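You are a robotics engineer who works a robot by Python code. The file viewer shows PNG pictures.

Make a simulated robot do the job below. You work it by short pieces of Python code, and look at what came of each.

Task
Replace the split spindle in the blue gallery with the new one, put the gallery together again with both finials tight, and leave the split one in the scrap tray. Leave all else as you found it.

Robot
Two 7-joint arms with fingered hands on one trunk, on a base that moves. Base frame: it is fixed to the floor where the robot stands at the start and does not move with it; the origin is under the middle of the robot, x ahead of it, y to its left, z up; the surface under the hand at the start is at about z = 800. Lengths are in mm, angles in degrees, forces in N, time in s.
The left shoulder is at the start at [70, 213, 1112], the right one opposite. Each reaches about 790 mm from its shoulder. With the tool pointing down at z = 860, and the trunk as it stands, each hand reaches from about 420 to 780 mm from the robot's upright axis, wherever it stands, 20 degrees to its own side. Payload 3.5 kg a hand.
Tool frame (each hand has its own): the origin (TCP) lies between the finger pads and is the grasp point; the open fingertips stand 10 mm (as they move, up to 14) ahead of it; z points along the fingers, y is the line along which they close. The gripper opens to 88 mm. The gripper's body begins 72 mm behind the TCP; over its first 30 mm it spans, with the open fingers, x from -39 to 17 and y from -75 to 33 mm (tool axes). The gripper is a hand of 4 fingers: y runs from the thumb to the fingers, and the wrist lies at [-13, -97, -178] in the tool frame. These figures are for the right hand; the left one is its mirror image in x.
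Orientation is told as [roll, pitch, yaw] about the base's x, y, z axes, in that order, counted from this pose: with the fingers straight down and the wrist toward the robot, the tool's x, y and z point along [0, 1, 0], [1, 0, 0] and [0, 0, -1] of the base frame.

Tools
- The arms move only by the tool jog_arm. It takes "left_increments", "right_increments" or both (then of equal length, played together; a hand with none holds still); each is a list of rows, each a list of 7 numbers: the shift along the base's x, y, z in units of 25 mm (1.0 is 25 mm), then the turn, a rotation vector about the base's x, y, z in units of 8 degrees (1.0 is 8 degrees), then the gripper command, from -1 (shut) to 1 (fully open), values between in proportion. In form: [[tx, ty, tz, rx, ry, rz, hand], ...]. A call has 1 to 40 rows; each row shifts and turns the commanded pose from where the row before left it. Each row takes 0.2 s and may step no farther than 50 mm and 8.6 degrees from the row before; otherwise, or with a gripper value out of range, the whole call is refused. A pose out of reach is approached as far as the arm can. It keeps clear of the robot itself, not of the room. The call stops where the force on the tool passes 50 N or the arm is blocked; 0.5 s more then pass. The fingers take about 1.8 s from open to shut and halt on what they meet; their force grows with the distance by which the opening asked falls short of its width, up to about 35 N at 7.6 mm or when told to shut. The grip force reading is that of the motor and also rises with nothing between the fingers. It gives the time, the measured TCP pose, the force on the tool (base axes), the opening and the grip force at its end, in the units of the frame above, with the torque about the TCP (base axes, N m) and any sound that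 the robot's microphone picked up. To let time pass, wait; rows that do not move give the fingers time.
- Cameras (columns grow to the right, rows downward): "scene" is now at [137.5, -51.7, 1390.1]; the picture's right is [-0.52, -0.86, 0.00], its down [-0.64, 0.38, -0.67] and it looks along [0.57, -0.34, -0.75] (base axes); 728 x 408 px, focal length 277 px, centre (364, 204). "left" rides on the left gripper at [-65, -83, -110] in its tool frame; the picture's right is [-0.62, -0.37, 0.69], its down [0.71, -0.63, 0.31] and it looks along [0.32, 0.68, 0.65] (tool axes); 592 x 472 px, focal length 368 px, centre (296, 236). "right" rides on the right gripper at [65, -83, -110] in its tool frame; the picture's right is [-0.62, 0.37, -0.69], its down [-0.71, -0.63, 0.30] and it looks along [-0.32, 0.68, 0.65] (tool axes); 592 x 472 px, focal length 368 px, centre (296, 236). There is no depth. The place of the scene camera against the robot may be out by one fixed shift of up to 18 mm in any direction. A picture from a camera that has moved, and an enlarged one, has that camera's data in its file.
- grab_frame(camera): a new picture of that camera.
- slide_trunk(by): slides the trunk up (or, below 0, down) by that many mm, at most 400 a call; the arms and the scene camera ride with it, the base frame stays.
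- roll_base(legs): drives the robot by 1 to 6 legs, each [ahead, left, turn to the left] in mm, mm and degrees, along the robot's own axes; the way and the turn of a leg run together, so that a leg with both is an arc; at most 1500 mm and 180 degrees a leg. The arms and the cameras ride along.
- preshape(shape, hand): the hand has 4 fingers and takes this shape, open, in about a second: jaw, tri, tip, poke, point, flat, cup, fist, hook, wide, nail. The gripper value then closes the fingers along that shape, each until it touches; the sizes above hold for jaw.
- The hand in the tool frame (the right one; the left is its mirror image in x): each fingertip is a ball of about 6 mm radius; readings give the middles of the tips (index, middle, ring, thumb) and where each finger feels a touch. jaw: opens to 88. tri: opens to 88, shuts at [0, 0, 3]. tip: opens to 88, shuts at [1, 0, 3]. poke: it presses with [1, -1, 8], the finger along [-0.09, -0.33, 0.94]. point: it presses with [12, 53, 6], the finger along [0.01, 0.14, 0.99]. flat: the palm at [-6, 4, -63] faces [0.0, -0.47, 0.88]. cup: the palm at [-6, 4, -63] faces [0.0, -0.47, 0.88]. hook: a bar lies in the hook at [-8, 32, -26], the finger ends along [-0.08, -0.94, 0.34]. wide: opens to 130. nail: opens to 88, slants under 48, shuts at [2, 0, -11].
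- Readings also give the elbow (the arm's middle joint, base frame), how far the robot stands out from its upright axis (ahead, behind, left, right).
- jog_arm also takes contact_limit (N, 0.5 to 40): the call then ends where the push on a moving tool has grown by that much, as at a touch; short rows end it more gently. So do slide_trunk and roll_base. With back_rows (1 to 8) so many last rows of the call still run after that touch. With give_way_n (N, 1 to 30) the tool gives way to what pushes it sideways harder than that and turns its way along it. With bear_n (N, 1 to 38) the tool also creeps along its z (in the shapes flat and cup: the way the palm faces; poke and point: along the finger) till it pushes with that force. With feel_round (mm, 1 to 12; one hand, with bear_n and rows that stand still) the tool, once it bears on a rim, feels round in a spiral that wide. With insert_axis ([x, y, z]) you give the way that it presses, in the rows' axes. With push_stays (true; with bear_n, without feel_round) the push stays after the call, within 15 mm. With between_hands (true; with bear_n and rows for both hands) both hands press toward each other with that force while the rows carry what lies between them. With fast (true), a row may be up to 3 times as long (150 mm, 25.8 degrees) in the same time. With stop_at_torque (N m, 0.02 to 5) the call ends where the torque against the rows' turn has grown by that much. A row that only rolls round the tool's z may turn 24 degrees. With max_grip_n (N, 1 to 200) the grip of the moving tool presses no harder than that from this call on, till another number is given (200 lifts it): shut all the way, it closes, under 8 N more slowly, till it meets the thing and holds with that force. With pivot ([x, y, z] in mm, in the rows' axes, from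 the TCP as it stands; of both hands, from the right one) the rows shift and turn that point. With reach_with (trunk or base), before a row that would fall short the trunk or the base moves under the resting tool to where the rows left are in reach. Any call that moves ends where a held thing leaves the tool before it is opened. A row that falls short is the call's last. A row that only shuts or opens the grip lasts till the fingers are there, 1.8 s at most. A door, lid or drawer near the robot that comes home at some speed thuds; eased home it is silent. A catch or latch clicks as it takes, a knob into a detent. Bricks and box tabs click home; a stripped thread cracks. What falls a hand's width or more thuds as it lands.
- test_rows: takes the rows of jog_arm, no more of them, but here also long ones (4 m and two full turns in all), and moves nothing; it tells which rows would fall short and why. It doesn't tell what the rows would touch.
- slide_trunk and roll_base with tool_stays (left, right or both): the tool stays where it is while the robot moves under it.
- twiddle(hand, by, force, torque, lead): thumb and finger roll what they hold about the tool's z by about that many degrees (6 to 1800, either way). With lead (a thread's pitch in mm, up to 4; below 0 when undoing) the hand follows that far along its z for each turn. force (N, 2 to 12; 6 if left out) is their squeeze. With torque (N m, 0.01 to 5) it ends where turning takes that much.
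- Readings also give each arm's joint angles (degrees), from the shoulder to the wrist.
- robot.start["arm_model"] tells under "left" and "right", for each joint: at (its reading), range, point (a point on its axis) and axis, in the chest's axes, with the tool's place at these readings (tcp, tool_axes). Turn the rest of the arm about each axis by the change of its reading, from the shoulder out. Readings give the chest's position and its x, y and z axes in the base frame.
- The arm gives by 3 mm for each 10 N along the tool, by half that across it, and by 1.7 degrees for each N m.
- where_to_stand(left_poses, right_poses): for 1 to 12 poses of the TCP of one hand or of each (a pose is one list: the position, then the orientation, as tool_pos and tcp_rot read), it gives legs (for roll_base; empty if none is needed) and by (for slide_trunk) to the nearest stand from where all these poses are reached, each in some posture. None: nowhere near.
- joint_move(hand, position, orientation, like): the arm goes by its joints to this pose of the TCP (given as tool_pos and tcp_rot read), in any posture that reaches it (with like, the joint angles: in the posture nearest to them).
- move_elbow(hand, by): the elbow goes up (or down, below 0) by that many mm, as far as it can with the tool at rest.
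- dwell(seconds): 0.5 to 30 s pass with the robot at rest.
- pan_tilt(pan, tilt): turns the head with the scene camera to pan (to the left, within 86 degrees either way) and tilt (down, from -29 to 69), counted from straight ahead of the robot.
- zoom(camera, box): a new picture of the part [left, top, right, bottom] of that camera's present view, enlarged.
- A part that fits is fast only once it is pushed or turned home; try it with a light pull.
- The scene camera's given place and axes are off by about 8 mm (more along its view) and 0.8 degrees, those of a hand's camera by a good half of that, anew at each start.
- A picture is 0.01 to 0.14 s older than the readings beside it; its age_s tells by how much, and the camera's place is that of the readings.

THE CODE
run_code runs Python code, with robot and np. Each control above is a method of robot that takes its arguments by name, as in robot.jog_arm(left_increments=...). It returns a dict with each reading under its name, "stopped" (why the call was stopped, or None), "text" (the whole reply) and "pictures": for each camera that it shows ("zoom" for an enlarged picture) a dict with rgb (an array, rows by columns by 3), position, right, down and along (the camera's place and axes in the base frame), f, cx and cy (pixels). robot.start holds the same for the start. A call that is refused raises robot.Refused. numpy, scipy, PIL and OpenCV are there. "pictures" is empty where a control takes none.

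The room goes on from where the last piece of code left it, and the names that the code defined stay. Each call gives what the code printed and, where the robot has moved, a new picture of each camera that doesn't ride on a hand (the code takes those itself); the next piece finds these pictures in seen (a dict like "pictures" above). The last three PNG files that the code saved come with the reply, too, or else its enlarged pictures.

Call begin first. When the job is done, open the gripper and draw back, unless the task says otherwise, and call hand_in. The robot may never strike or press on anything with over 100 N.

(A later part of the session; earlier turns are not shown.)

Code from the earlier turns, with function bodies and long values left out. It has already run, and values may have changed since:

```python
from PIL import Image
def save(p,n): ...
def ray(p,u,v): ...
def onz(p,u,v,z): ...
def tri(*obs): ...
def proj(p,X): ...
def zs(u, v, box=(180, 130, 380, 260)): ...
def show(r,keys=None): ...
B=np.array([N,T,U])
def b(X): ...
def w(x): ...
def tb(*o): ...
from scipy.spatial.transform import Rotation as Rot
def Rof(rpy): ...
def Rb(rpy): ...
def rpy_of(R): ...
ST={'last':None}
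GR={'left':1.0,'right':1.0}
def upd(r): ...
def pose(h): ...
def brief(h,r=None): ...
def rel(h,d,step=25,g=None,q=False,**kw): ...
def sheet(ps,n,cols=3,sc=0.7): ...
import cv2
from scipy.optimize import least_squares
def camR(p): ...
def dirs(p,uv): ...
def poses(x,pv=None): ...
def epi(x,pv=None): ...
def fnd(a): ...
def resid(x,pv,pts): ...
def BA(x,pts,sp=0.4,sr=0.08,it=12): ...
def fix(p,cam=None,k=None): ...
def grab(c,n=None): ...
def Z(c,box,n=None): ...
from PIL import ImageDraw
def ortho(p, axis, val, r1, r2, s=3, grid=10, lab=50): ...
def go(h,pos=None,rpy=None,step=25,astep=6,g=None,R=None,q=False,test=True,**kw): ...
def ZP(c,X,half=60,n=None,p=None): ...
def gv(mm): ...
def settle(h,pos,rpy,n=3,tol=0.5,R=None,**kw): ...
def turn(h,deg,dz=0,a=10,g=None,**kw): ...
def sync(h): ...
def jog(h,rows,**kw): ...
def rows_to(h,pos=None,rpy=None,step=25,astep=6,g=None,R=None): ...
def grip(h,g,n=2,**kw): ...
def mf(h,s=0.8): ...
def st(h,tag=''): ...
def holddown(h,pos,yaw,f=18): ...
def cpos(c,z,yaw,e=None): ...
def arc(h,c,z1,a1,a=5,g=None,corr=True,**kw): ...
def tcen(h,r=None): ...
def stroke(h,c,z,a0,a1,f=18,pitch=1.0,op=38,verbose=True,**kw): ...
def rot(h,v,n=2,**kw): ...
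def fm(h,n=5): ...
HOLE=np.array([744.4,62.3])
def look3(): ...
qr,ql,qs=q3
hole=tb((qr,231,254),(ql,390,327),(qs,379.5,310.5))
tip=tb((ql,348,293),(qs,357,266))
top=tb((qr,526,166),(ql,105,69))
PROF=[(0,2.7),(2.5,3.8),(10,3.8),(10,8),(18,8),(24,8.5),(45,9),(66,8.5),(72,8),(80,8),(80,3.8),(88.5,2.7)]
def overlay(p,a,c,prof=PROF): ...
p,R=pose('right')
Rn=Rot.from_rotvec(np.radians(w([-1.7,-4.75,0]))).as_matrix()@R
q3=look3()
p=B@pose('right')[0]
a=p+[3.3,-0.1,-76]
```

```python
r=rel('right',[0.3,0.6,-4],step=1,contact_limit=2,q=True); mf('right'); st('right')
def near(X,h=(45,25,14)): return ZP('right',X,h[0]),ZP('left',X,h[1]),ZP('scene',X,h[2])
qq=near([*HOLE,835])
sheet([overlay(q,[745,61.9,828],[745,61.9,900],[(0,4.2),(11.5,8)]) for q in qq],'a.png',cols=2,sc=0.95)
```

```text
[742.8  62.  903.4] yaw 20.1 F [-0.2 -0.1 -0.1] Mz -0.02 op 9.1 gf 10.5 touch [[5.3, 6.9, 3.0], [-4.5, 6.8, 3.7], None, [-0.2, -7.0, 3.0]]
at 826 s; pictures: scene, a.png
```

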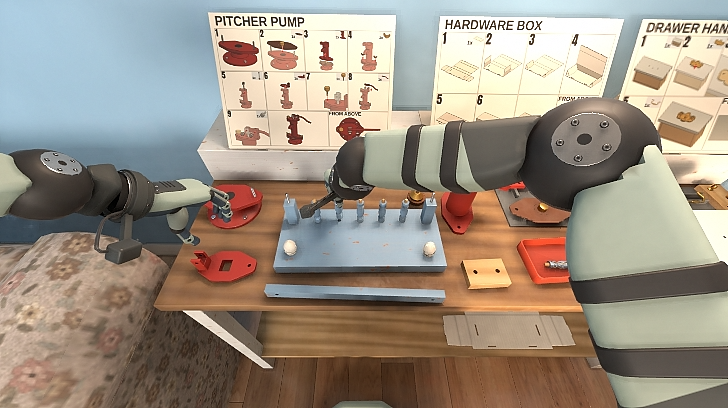

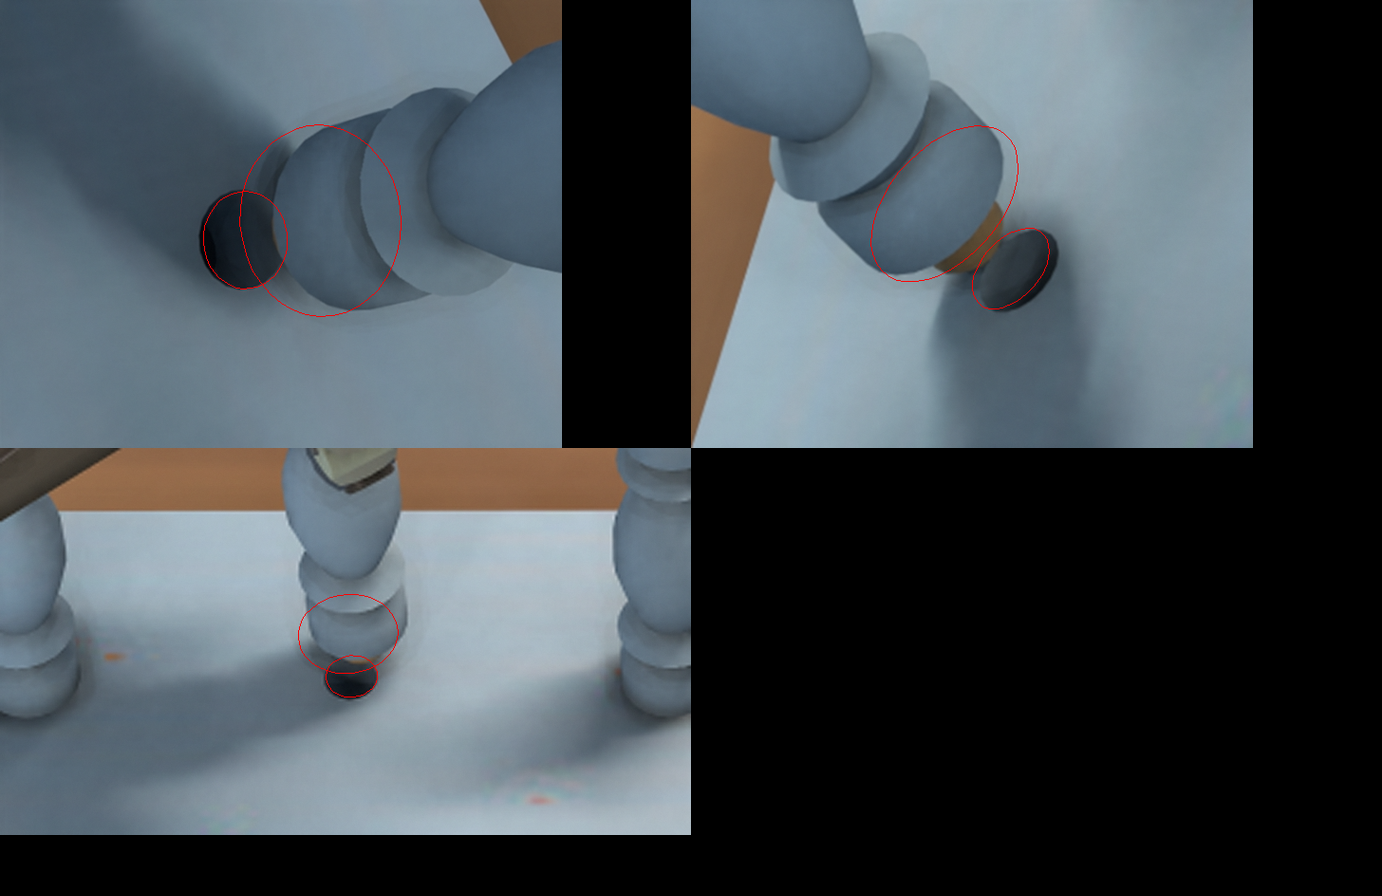

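```python
def fitcircle(qs,pts,refs,ref3,r,x0):
    offs=[np.array(u,float)-proj(q,w(ref3)) for q,u in zip(qs,refs)]
    def res(x):
        out=[]
        for q,P,o in zip(qs,pts,offs):
            for u in P:
                X=B@onz(q,*(np.array(u,float)-o),x[2]); out.append(np.linalg.norm(X[:2]-x[:2])-r)
        return out
    o=least_squares(res,x0); return o.x.round(2),np.round(o.fun,2)
sc=0.95
pts=[np.array([(274,215),(282,170),(305,135),(283,262),(310,297),(345,309)])/sc,(np.array([(1002,165),(993,205),(965,240),(930,266),(897,274),(873,266)])-[691,0])/sc,(np.array([(309,625),(320,648),(340,659),(358,661),(385,655),(406,630)])-[0,448])/sc]
refs=[np.array((242,240))/sc,np.array((1017-691,270))/sc,np.array((351,678-448))/sc]
print(fitcircle(qq,pts,refs,[745,61.9,828],7.8,[745,61.9,840]))
```

```text
(array([748.22,  60.36, 838.84]), array([-0.3 , -0.07,  0.38, -0.15, -0.01, -0.1 , -0.09,  0.17, -0.14,
       -0.07, -0.05,  0.02,  0.11,  0.1 ,  0.11,  0.08,  0.31,  0.15]))
at 826 s; pictures: none, as the robot has not moved
```

```python
def nudge(h,target,tol=0.7,n=5,gain=0.8,dims=(0,1,2),**kw):
    for k in range(n):
        p=B@pose(h)[0]; d=np.zeros(3); d[list(dims)]=(np.array(target,float)-p)[list(dims)]
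        if np.linalg.norm(d)<tol: break
        r=rel(h,d*(1 if k==0 else gain),step=2,q=True,**kw); print('  nudge',b(pose(h)[0]))
        if r['stopped']: break
nudge('right',[739.7,63.5,903.6]); mf('right'); st('right')
qq=near([*HOLE,835])
sheet([overlay(q,[745,61.9,828],[745,61.9,900],[(0,4.2),(11,7.8)]) for q in qq],'a.png',cols=2,sc=0.95)
```

```text
nudge [740.3  64.  904.9]
  nudge [740.1  64.7 904.9]
  nudge [736.4  62.8 902.7]
  nudge [740.8  63.  903.3]
  nudge [741.1  62.3 903.6]
 [741.2  62.2 903.7] yaw 20.1 F [-0.   0.4 -0.2] Mz -0.05 op 9.1 gf 10.2 touch [[4.7, 6.9, 2.9], [-5.0, 7.3, 3.7], None, [-0.4, -6.7, 2.8]]
at 830 s; pictures: scene, a.png
```

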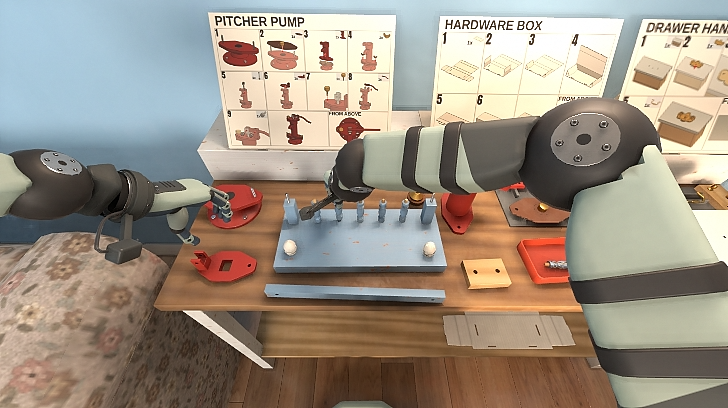

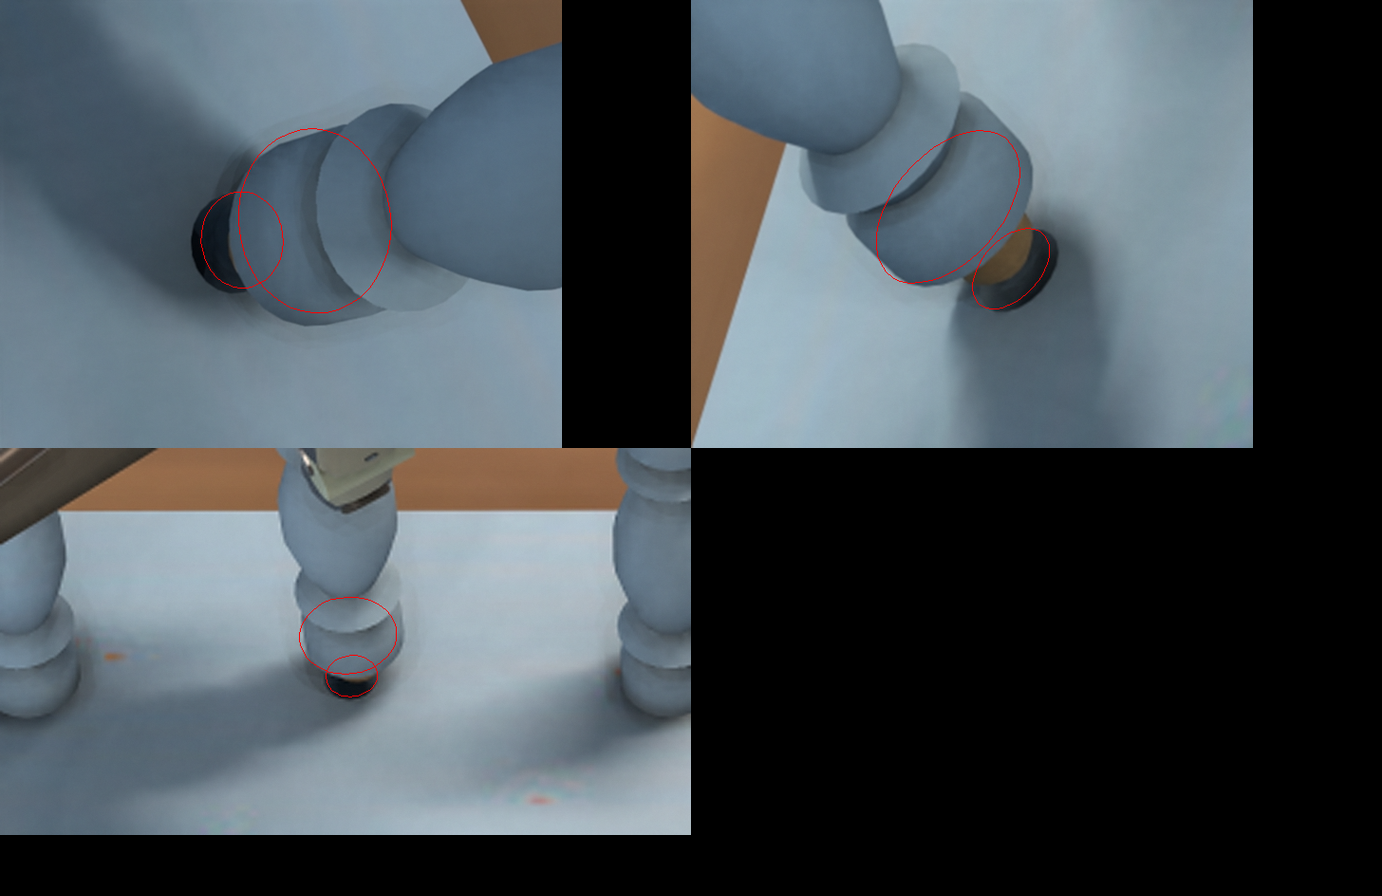

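```python
r=rel('right',[0,0.6,-3],step=1,contact_limit=2.5,q=True); st('right')
if not r['stopped']: r=rel('right',[0,0,-11],step=1,contact_limit=2.5,q=True)
mf('right'); st('right')
qq=near([*HOLE,835])
sheet([overlay(q,[745,61.9,828],[745,61.9,900],[(0,7.8)]) for q in qq]+[ZP('left',[*HOLE,868],70)],'a.png',cols=2,sc=0.95)
```

```text
[740.9  64.  900.2] yaw 20.1 F [ 0.1  0.2 -0.3] Mz 0.0 op 9.1 gf 9.6 touch [[5.1, 7.2, 3.3], [-4.6, 6.9, 2.3], None, [0.3, -7.5, 2.8]] 
right pos [740.9  64.1 893.2] rpy [-3.3 -3.6 20.1] F [ 0.7 -0.3  1.2] M [ 0.    0.   -0.02] open 9.1 gf 9.8 stop stopped in row 10 (right hand): the force on the tool changed by as much as was asked; the commanded pose now lies on the row's line, as far along as the tool got
   > right_touch: [[5.4, 6.0, 2.9], [-4.9, 8.5, 3.9], -, [0.0, -7.3, 3.1]]
   > stopped in row 10 (right hand): the force on the tool changed by as much as was asked; the commanded pose now lies on the row's line, as far along as the tool got
 [741.1  64.  893.2] yaw 20.1 F [-0.3  0.2  0.3] Mz 0.02 op 9.1 gf 9.8 touch [[5.4, 7.0, 2.8], [-5.2, 7.8, 2.5], None, [0.1, -6.9, 3.5]]
at 834 s; pictures: scene, a.png
```

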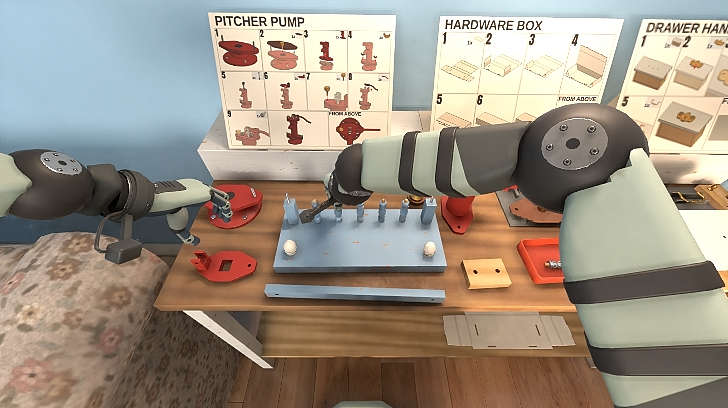

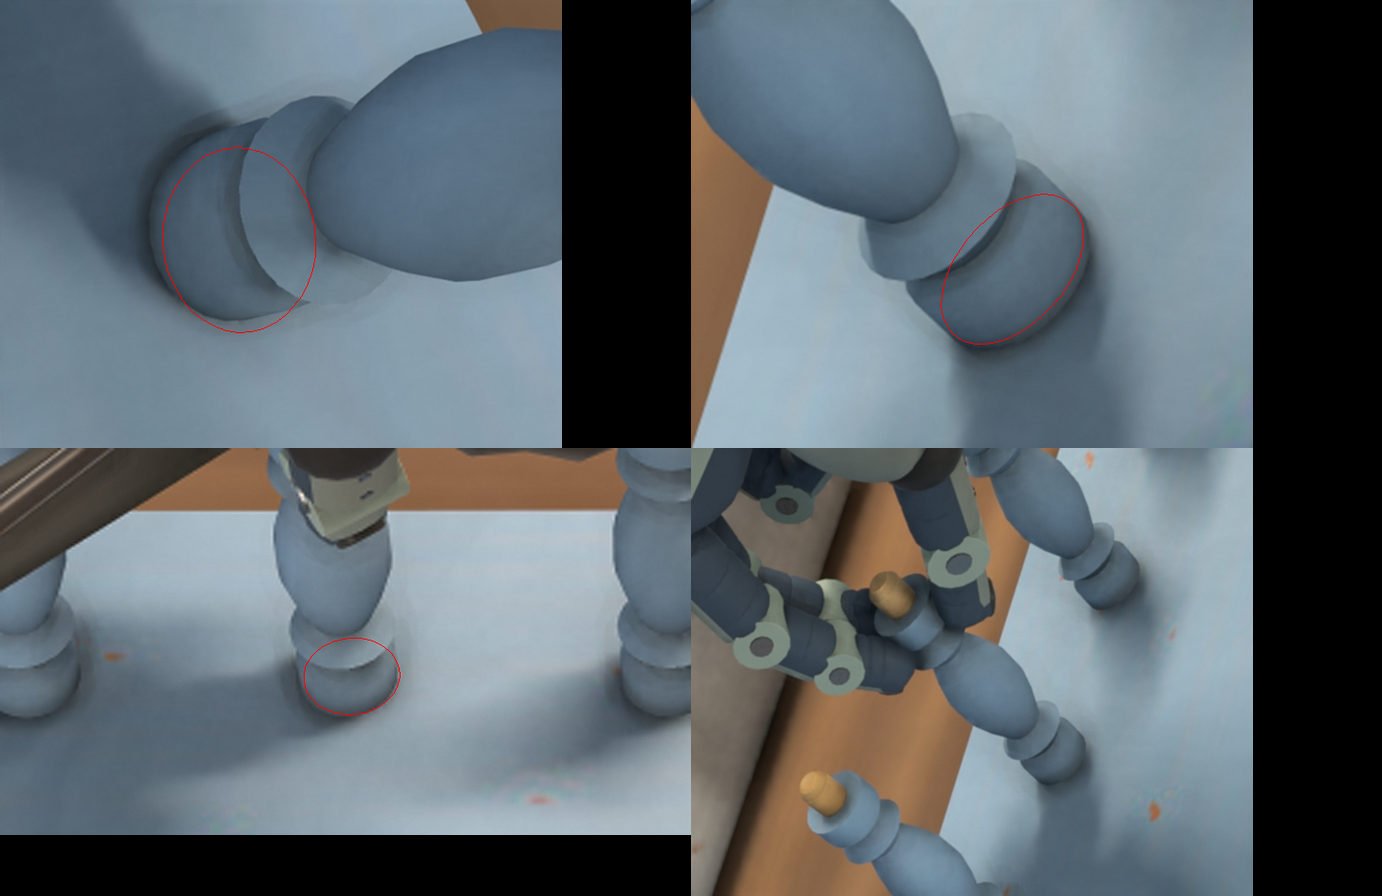

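```python
r=jog('right',[[0,0,0,0,0,0,gv(m)] for m in (12,16,20,26,32,36,36)]); st('right')
rel('right',[0,0,60],step=6,q=True)
go('right',[690,-20,990],[0,0,25],q=True); upd(robot.dwell(seconds=0.6))
pr=grab('right'); zz=Z('scene',[280,185,440,245],'a.png'); pl=ZP('left',[745,20,880],130)
sheet([ortho(q,'z',906.5,(190,-170),(765,725),s=3.5,grid=5,lab=50) for q in (zz,pr,pl)],'b.png',cols=1,sc=1)
```

```text
[740.7  62.3 892.7] yaw 20.1 F [-0.1 -0.1  0.1] Mz 0.01 op 35.1 gf 0.0 touch None
at 841 s; pictures: scene, a.png, b.png
```

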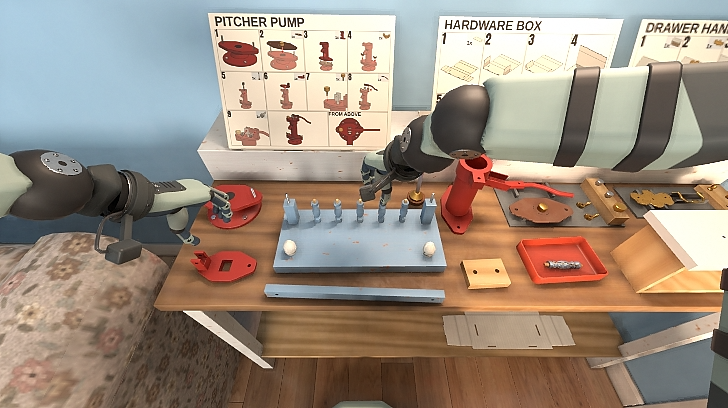

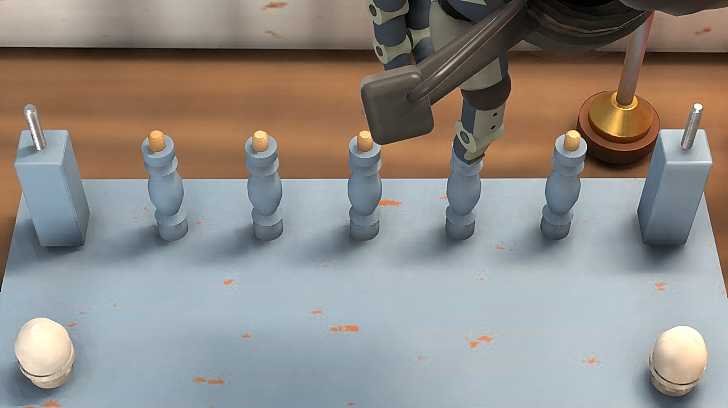

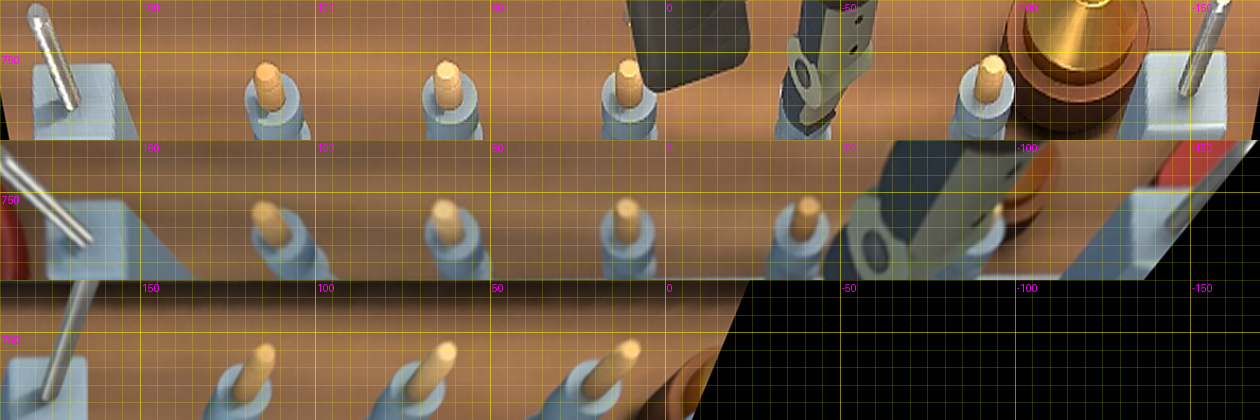

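```python
go('right',[600,-30,960],[0,0,55],q=True)
r=upd(robot.preshape(shape='poke',hand='right')); GR['right']=1
go('right',[560,20,900],[0,0,55],q=True)
go('right',[540,20,850],[0,0,55],step=12); print(ST['last']['right_fingertips'])
go('right',[540,20,824],[0,0,55],step=4,contact_limit=3); print(ST['last']['right_fingertips'])
ZP('scene',[570,20,820],110,'a.png'); ZP('left',[570,60,820],150,'b.png'); grab('right','c.png');
```

```text
right pos [540.1  20.6 850.6] rpy [ 0.3  0.2 55.1] F [-0.8 -0.2  0.2] M [ 0.   -0.01 -0.01] open 0.0 gf 0.0 stop None
[[2.1, -0.3, 3.0], [-8.0, -2.3, -39.0], [-21.4, -5.2, -46.2], [4.9, -1.9, -35.1]]
right pos [539.9  19.5 824. ] rpy [ 0.3  0.2 55.1] F [ 0.   0.  -0.5] M [-0.03  0.03 -0.02] open 0.0 gf 0.0 stop None
[[2.1, -0.3, 3.0], [-8.0, -2.3, -39.0], [-21.4, -5.2, -46.2], [4.9, -1.9, -35.1]]
at 849 s; pictures: scene, a.png, b.png, c.png
```

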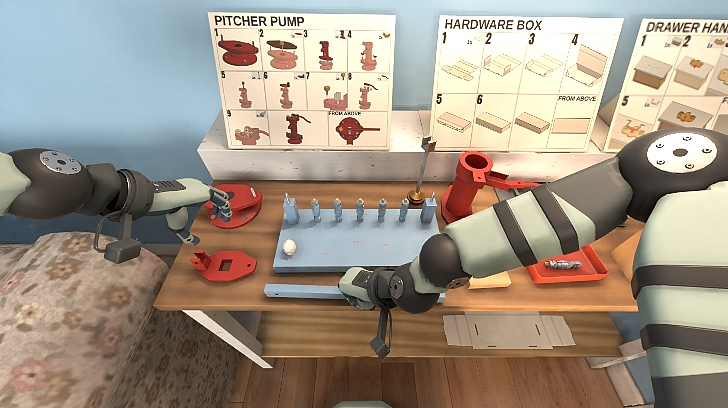

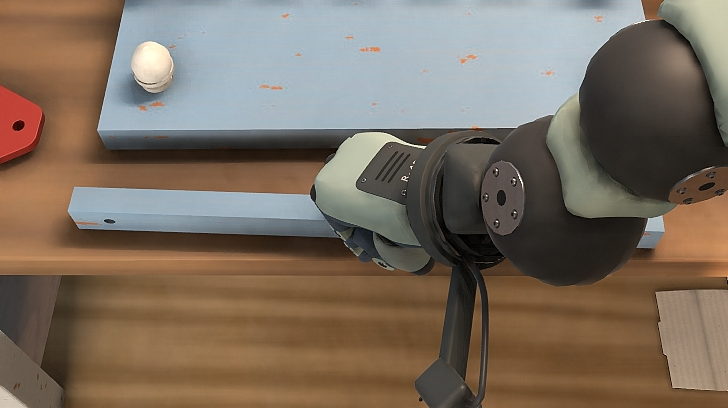

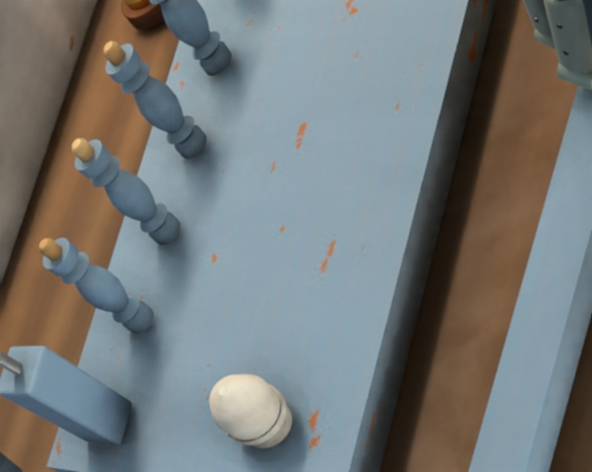

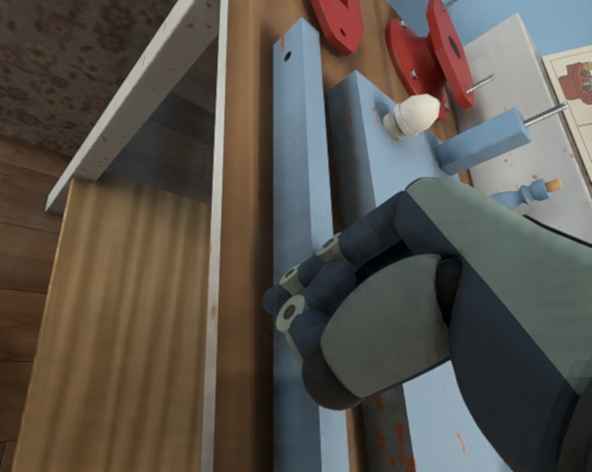

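```python
go('right',[552,20,824.5],step=3,contact_limit=3,q=True); st('right')
go('right',[561,20,829],step=1.5,contact_limit=3,q=True); st('right')
ZP('scene',[570,140,820],50,'a.png'); grab('right','c.png');
```

```text
[551.   19.8 825. ] yaw 55.2 F [-0.6  0.3  0.3] Mz 0.01 op 0.0 gf 0.1 touch [[-2.1, 6.2, 1.8], None, None, None] 
 [560.7  19.2 828.8] yaw 55.1 F [0.6 0.1 0.1] Mz 0.0 op 0.0 gf 0.0 touch None
at 852 s; pictures: scene, a.png, c.png
```

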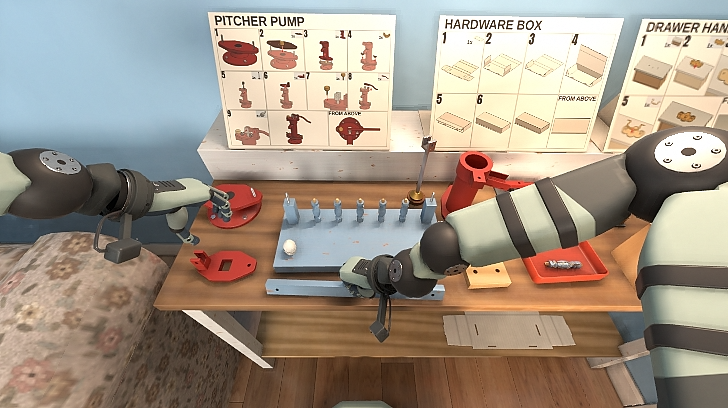

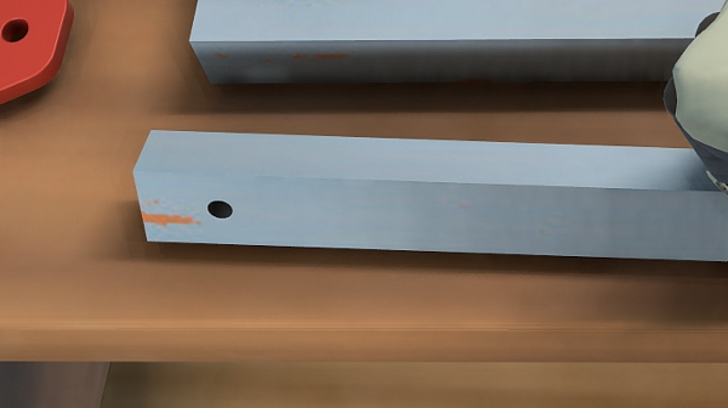

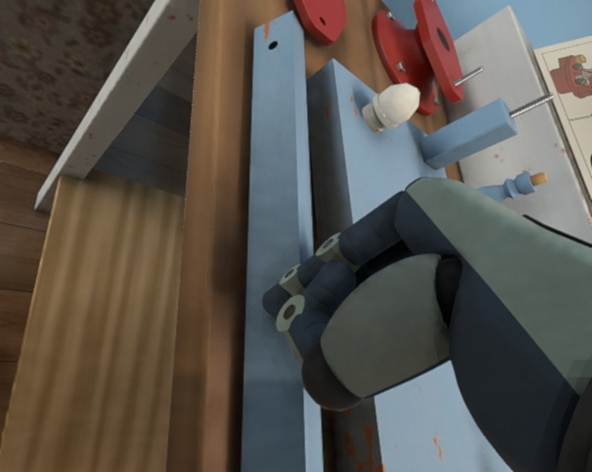

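```python
r=go('right',[569,20,831],step=1.5,contact_limit=3); upd(robot.dwell(seconds=1)); 
grab('right','c.png')
rel('right',[0,0,60],step=15,q=True)
go('right',[600,-200,960],[0,0,30],q=True); upd(robot.dwell(seconds=0.5))
zz=Z('scene',[245,180,475,315],'a.png')
save({'rgb':ortho(zz,'z',816,(230,-210),(640,520),s=2.8)},'b.png')
```

```text
right pos [569.3  20.5 830.9] rpy [ 0.3  0.2 55.1] F [-0.2  0.4  0.7] M [-0.06 -0.01  0.01] open 0.0 gf 0.1 stop None
at 859 s; pictures: scene, c.png, a.png, b.png
```

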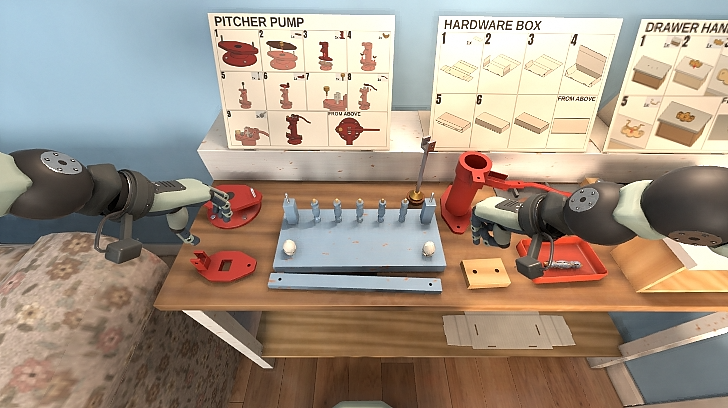

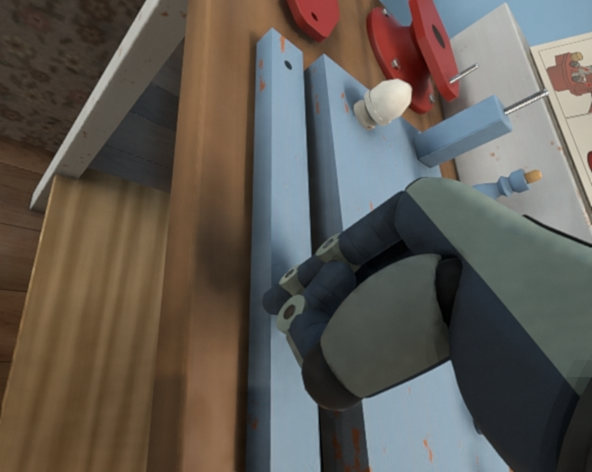

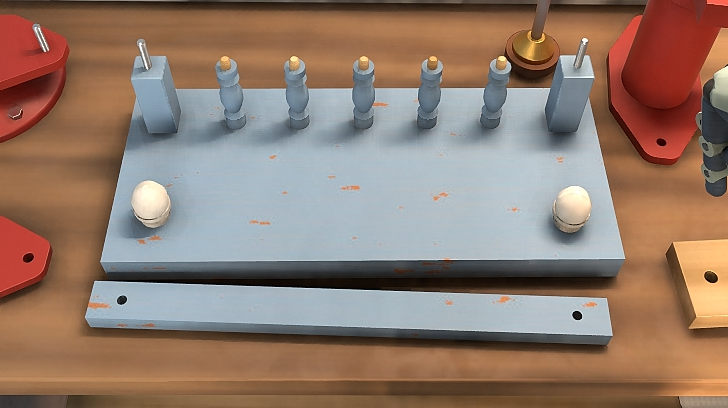

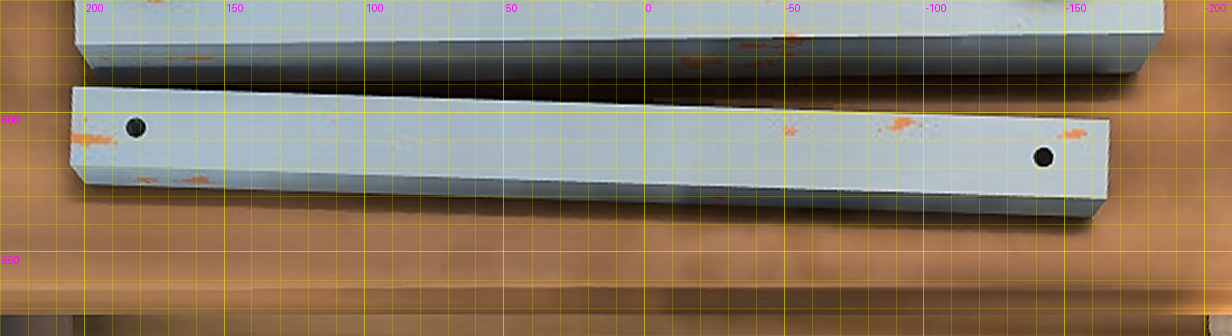

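```python
go('right',[591,60,900],[0,0,30],q=True)
go('right',[591,60,833],[0,0,30],step=12,q=True)
r=rel('right',[0,0,-14],step=1.5,contact_limit=2.5,q=True); st('right')
r=jog('right',[[0,0,0,0,0,0,1]]*3+[[*map(float,w([-1.5,0,0])/25),0,0,0,1]]*10,bear_n=4); st('right')
sync('right'); rel('right',[0,0,50],step=10,q=True)
go('right',[600,-200,960],[0,0,30],q=True); upd(robot.dwell(seconds=0.5))
zz=Z('scene',[245,180,475,315],'a.png')
save({'rgb':ortho(zz,'z',816,(230,-210),(640,520),s=2.8)},'b.png')
```

```text
right pos [591.2  60.2 824.5] rpy [-0.2 -0.1 30. ] F [ 1.2 -1.   0.9] M [-0.02 -0.02  0.03] open 0.0 gf 0.1 stop stopped in row 8 (right hand): the force on the tool changed by as much as was asked; the commanded pose now lies on the row's line, as far along as the tool got
   > right_touch: [[4.2, 3.1, 8.7], -, -, -]
   > stopped in row 8 (right hand): the force on the tool changed by as much as was asked; the commanded pose now lies on the row's line, as far along as the tool got
 [591.2  60.2 824.5] yaw 30.0 F [ 1.2 -1.   0.9] Mz 0.03 op 0.0 gf 0.1 touch [[4.2, 3.1, 8.7], None, None, None] stopped in row 8 (right hand): the force on the tool changed by as much as was asked; the commanded pose now lies on the row's line, as far along as the tool got
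 [574.7  60.4 823.4] yaw 30.0 F [-0.3 -0.2  0.7] Mz 0.04 op 0.0 gf 0.1 touch [[0.8, -0.7, 8.0], None, None, None]
at 875 s; pictures: scene, a.png, b.png
```

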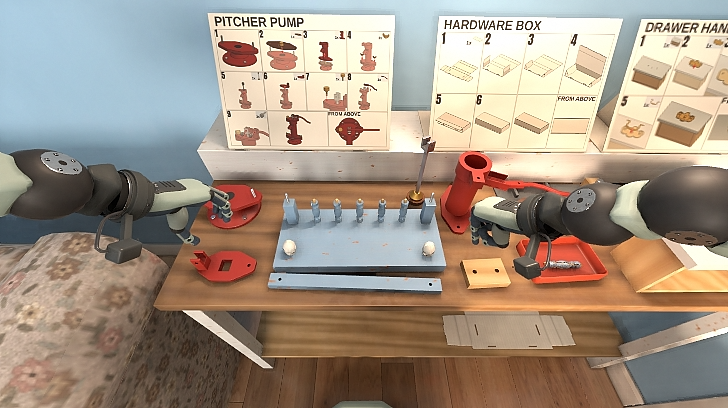

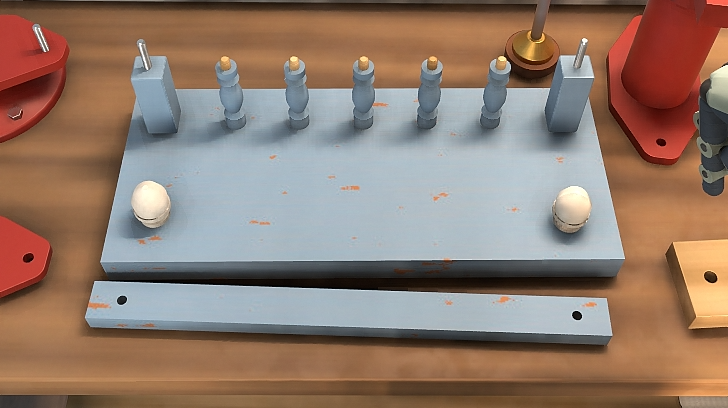

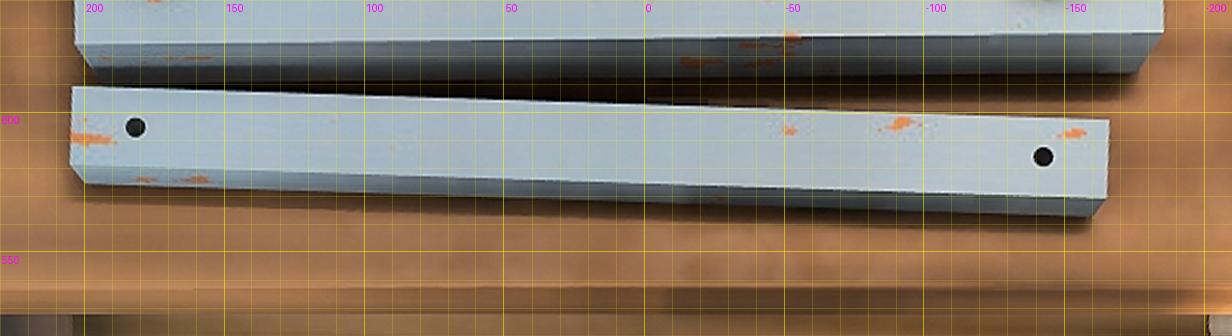

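```python
sync('left')
r=upd(robot.preshape(shape='poke',hand='left')); GR['left']=1
def drag(h,hole,d,yaw):
    R=Rb([0,0,yaw]); off=(B@(R@np.array([-2 if h=='left' else 2,0,0])))[:2]
    c=np.array(hole)-off
    go(h,[*c,880],[0,0,yaw],q=True); go(h,[*c,830],[0,0,yaw],step=10,q=True)
    nudge(h,[*c,830],tol=1,n=2,dims=(0,1))
    r=rel(h,[0,0,-12],step=1,contact_limit=3,q=True); st(h)
    n=int(abs(d)/1.5)
    r=jog(h,[[0,0,0,0,0,0,1]]*4+[[*map(float,w([d/n,0,0])/25),0,0,0,1]]*n,bear_n=5); st(h)
    sync(h); rel(h,[0,0,50],step=10,q=True)
drag('left',[594.5,181.5],-19,-20)
go('left',[600,260,960],[0,0,-30],q=True); upd(robot.dwell(seconds=0.5))
zz=Z('scene',[245,180,475,315],'a.png')
save({'rgb':ortho(zz,'z',816,(230,-210),(640,520),s=2.8)},'b.png')
```

```text
left pos [595.3 184.3 822.9] rpy [  0.2  -0.2 -19.8] F [-0.8 -0.5  2.1] M [-0.03 -0.03 -0.01] open 0.1 gf 0.1 stop stopped in row 11 (left hand): the force on the tool changed by as much as was asked; the commanded pose now lies on the row's line, as far along as the tool got
   > left_touch: [[-0.5, 2.2, 6.3], -, -, -]
   > stopped in row 11 (left hand): the force on the tool changed by as much as was asked; the commanded pose now lies on the row's line, as far along as the tool got
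 [595.3 184.3 822.9] yaw -19.8 F [-0.8 -0.5  2.1] Mz -0.01 op 0.1 gf 0.1 touch [[-0.5, 2.2, 6.3], None, None, None] stopped in row 11 (left hand): the force on the tool changed by as much as was asked; the commanded pose now lies on the row's line, as far along as the tool got
 [575.4 184.3 822.4] yaw -19.8 F [1.4 1.4 2.5] Mz 0.02 op 0.1 gf 0.1 touch [[-2.0, 0.3, 6.2], None, None, None]
at 890 s; pictures: scene, a.png, b.png
```

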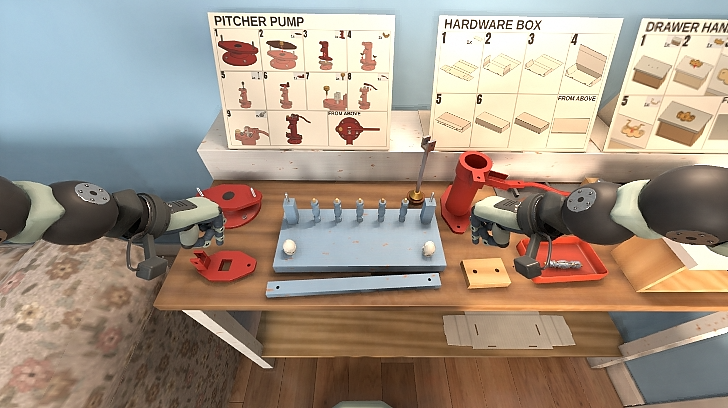

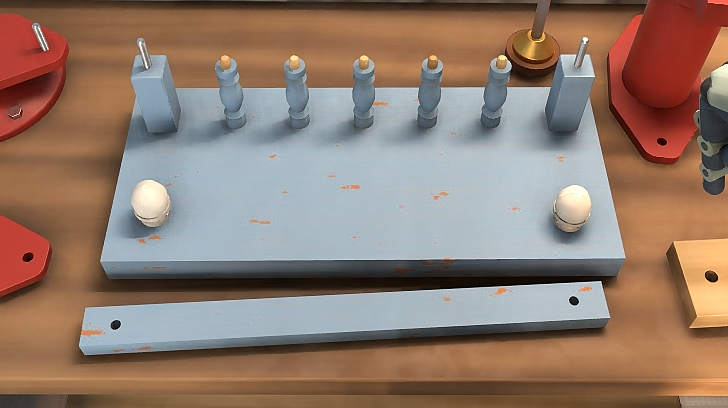

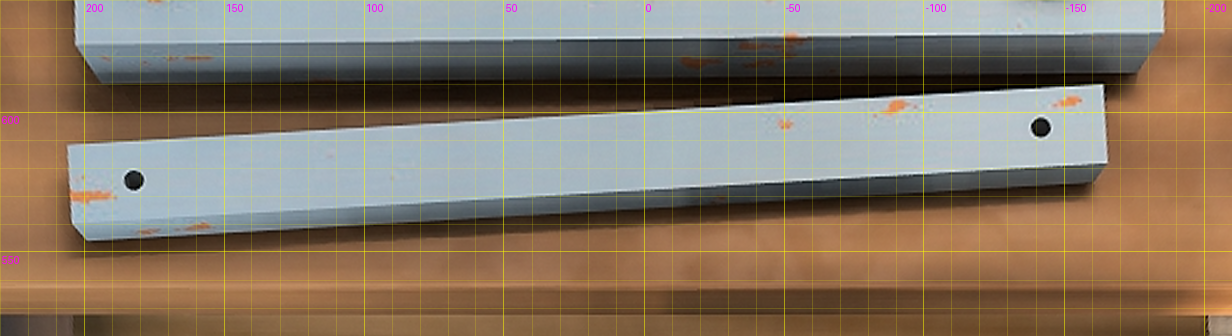

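```python
def darkblob(p,X,rad=8,z=None):
    z=X[2]; im=ortho(p,'z',z,(X[1]+rad*1.5,X[1]-rad*1.5),(X[0]+rad*1.5,X[0]-rad*1.5),s=8,grid=0).astype(float).mean(2)
    m=(im<0.5*np.median(im)).astype(np.uint8); n,l,s_,c=cv2.connectedComponentsWithStats(m)
    k=1+np.argmax(s_[1:,4]); return np.array([X[0]+rad*1.5-(c[k][1]+.5)/8,X[1]+rad*1.5-(c[k][0]+.5)/8]).round(1),round(2*np.sqrt(s_[k,4]/np.pi)/8,1)
hr,_=darkblob(zz,[594.5,-141.5,816]); print(hr,_)
drag('right',hr,-24,20)
go('right',[600,-220,960],[0,0,30],q=True); upd(robot.dwell(seconds=0.5))
zz=Z('scene',[245,180,475,315])
hl,_=darkblob(zz,[587,182,816],10); hr,_=darkblob(zz,[571,-141.5,816],9); print(hl,hr)
drag('left',hl,573.5-hl[0],-20)
go('left',[600,260,960],[0,0,-30],q=True); upd(robot.dwell(seconds=0.5))
zz=Z('scene',[245,180,475,315],'a.png')
save({'rgb':ortho(zz,'z',816,(230,-210),(640,520),s=2.8)},'b.png')
hl,_=darkblob(zz,[574,182,816]); hr,_=darkblob(zz,[578,-141.5,816]); print(hl,hr,_)
```

```text
[ 594.4 -141.7] 6.8
  nudge [ 594.6 -145.6  829.8]
  nudge [ 595.8 -144.1  830.7]
right pos [ 594.6 -143.4  822.9] rpy [-0.3 -0.2 20.1] F [-1.7  1.3  4.1] M [0.03 0.02 0.01] open 0.0 gf 0.1 stop stopped in row 10 (right hand): the force on the tool changed by as much as was asked; the commanded pose now lies on the row's line, as far along as the tool got
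   > right_touch: [[0.6, 2.2, 7.2], -, -, -]
   > stopped in row 10 (right hand): the force on the tool changed by as much as was asked; the commanded pose now lies on the row's line, as far along as the tool got
 [ 594.6 -143.4  822.9] yaw 20.1 F [-1.7  1.3  4.1] Mz 0.01 op 0.0 gf 0.1 touch [[0.6, 2.2, 7.2], None, None, None] stopped in row 10 (right hand): the force on the tool changed by as much as was asked; the commanded pose now lies on the row's line, as far along as the tool got
 [ 570.1 -144.2  821. ] yaw 20.0 F [ 1.6 -1.1  3.9] Mz 0.02 op 0.0 gf 0.1 touch [[2.0, 0.5, 5.5], None, None, None] 
[591.3 180.3] [ 571.1 -143.4]
  nudge [593.4 181.9 827.8]
  nudge [593.4 181.4 829. ]
left pos [594.2 182.3 825.3] rpy [ -0.2   0.1 -20.3] F [-0.4  0.  -0.1] M [-0.01  0.05  0.  ] open 0.1 gf 0.1 stop stopped in row 7 (left hand): the force on the tool changed by as much as was asked; the commanded pose now lies on the row's line, as far along as the tool got
   > left_touch: [[-3.4, 3.6, 9.1], -, -, -]
   > stopped in row 7 (left hand): the force on the tool changed by as much as was asked; the commanded pose now lies on the row's line, as far along as the tool got
 [594.2 182.3 825.3] yaw -20.3 F [-0.4  0.  -0.1] Mz 0.0 op 0.1 gf 0.1 touch [[-3.4, 3.6, 9.1], None, None, None] stopped in row 7 (left hand): the force on the tool changed by as much as was asked; the commanded pose now lies on the row's line, as far along as the tool got
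 [575.8 183.3 823. ] yaw -20.1 F [1.6 0.2 4.8] Mz 0.02 op 0.1 gf 0.1 touch [[-1.9, 3.1, 7.0], None, None, None] 
[577.9 179.3] [ 578.9 -145.2] 6.8
at 918 s; pictures: scene, a.png, b.png
```

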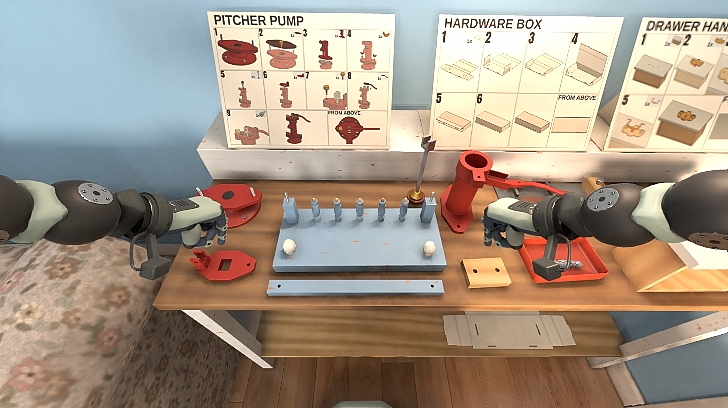

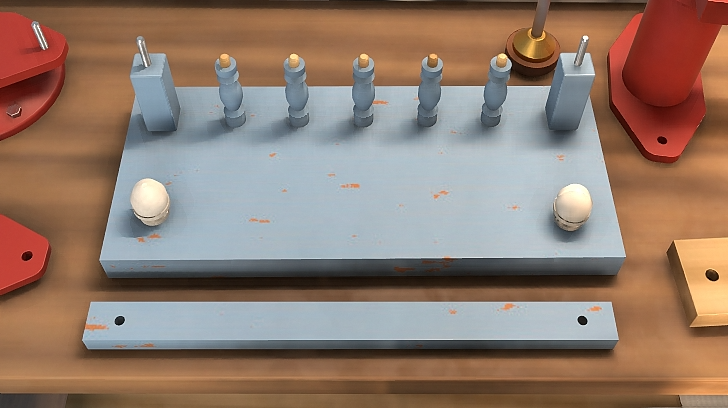

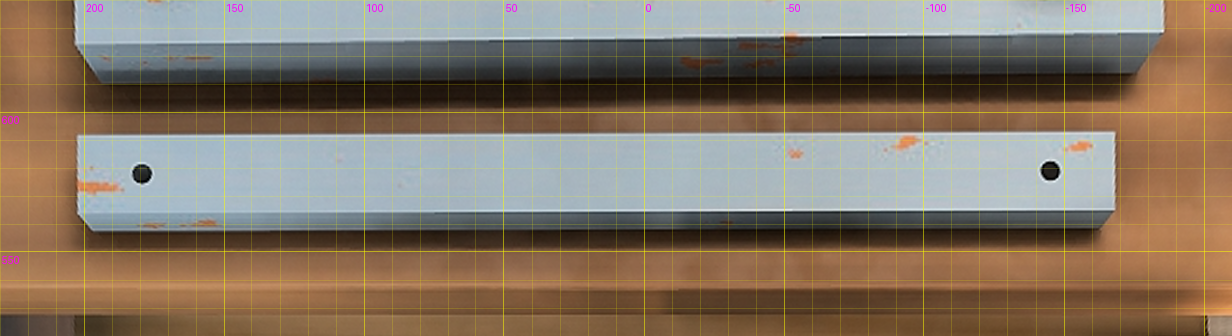

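```python
for h in ('left','right'):
    upd(robot.preshape(shape='tri',hand=h)); GR[h]=1; grip(h,gv(42)); sync(h)
go('left',[650,170,985],[0,0,-10],q=True); go('right',[650,-140,985],[0,0,10],q=True); upd(robot.dwell(seconds=0.6))
a1=ZP('left',[743,172.5,915],50);a2=ZP('scene',[743,172.5,915],18);b1=ZP('right',[747.5,-151.5,915],50);b2=ZP('scene',[747.5,-151.5,915],18)
sheet([ortho(q,'z',926,(185,160),(755,730),s=12,grid=5,lab=5) for q in (a1,a2)]+[ortho(q,'z',926,(-140,-165),(760,735),s=12,grid=5,lab=5) for q in (b1,b2)]+[ortho(q,'z',898,(190,155),(760,725),s=8.5,grid=5,lab=5) for q in (a1,a2)]+[ortho(q,'z',898,(-135,-170),(765,730),s=8.5,grid=5,lab=5) for q in (b1,b2)],'a.png',cols=4,sc=1)
```

```text
at 927 s; pictures: scene, a.png
```

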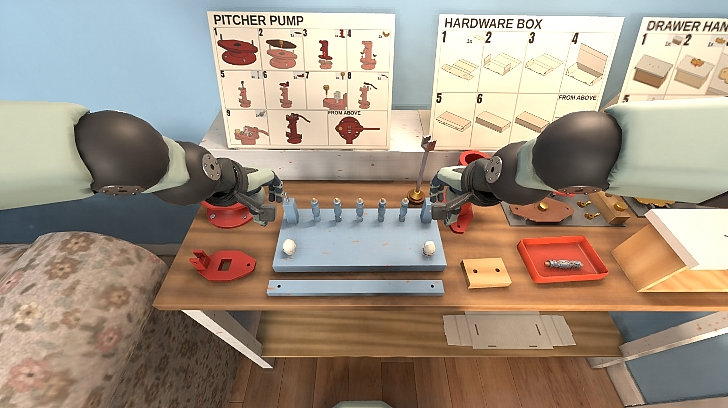

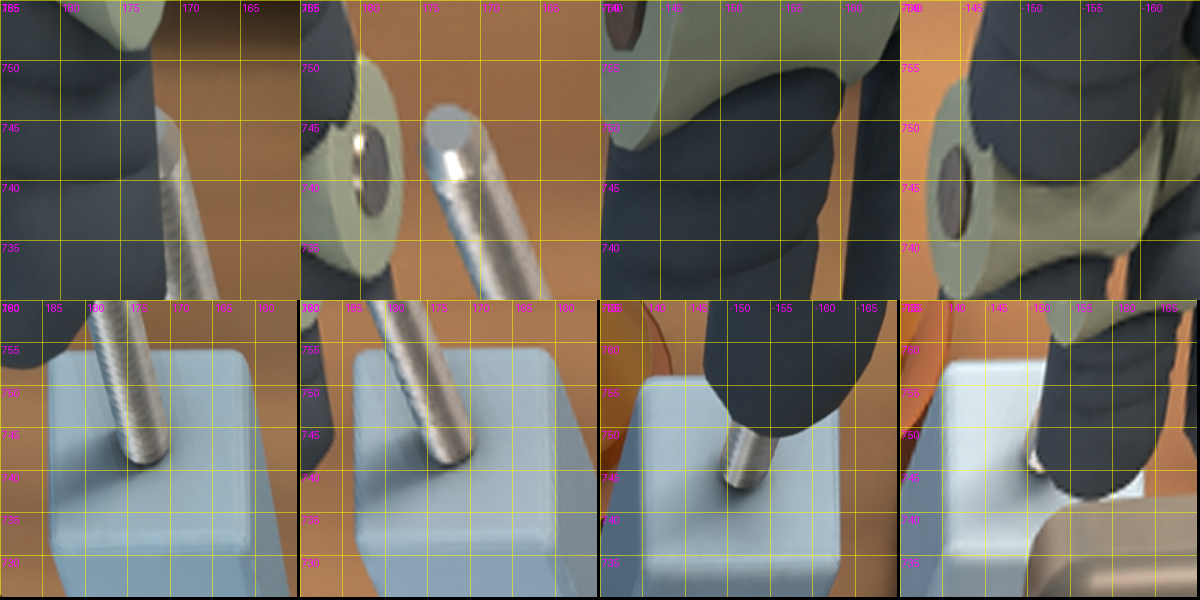

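```python
print(darkblob(zz,[578,179,816]),darkblob(zz,[578,-145,816]))
sheet([ortho(zz,'z',926,(185,160),(755,730),s=12,grid=5,lab=5),ortho(zz,'z',926,(-140,-165),(760,735),s=12,grid=5,lab=5),ortho(zz,'z',898,(190,155),(760,725),s=8.5,grid=5,lab=5),ortho(zz,'z',898,(-135,-170),(765,730),s=8.5,grid=5,lab=5)],'c.png',cols=4,sc=1)
GP={'left':[578.0,117],'right':[578.6,-83]}
for h in ('left','right'):
    go(h,[GP[h][0]+1,GP[h][1],900],[0,0,0],q=True)
    go(h,[GP[h][0]+1,GP[h][1],835],[0,0,0],step=12,q=True); st(h)
    r=rel(h,[0,0,-30],step=1.5,contact_limit=2.5,q=True); st(h)
sheet([grab('left'),grab('right')],'a.png',cols=2,sc=1)
```

```text
(array([577.9, 179.3]), np.float64(6.8)) (array([ 578.9, -145.2]), np.float64(6.8))
 [579.3 114.3 832.7] yaw 0.1 F [-1.5 -0.3  0. ] Mz -0.05 op 41.8 gf 0.1 touch None 
left pos [579.3 114.5 826.9] rpy [-0.3  0.1  0.2] F [ 0.4 -0.1 -0.1] M [ 0.01 -0.03  0.02] open 41.6 gf 0.0 stop stopped in row 6 (left hand): the force on the tool changed by as much as was asked; the commanded pose now lies on the row's line, as far along as the tool got
   > stopped in row 6 (left hand): the force on the tool changed by as much as was asked; the commanded pose now lies on the row's line, as far along as the tool got
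 [579.3 114.5 826.9] yaw 0.2 F [ 0.4 -0.1 -0.1] Mz 0.02 op 41.6 gf 0.0 touch None stopped in row 6 (left hand): the force on the tool changed by as much as was asked; the commanded pose now lies on the row's line, as far along as the tool got
 [580.9 -81.7 835.3] yaw -0.3 F [ 0.2  0.7 -0.8] Mz 0.02 op 41.8 gf 0.1 touch None 
right pos [579.8 -81.8 828. ] rpy [ 0.   0.  -0.3] F [-0.5 -0.1  1.4] M [-0.02 -0.04 -0.01] open 41.5 gf 0.1 stop stopped in row 8 (right hand): the force on the tool changed by as much as was asked; the commanded pose now lies on the row's line, as far along as the tool got
   > left_touch: [-, [6.6, 40.2, 0.6], -, -]
   > right_touch: [-, [-6.8, 40.3, -0.6], -, -]
   > stopped in row 8 (right hand): the force on the tool changed by as much as was asked; the commanded pose now lies on the row's line, as far along as the tool got
 [579.8 -81.8 828. ] yaw -0.3 F [-0.5 -0.1  1.4] Mz -0.01 op 41.5 gf 0.1 touch [None, [-6.8, 40.3, -0.6], None, None] stopped in row 8 (right hand): the force on the tool changed by as much as was asked; the commanded pose now lies on the row's line, as far along as the tool got
at 937 s; pictures: scene, c.png, a.png
```

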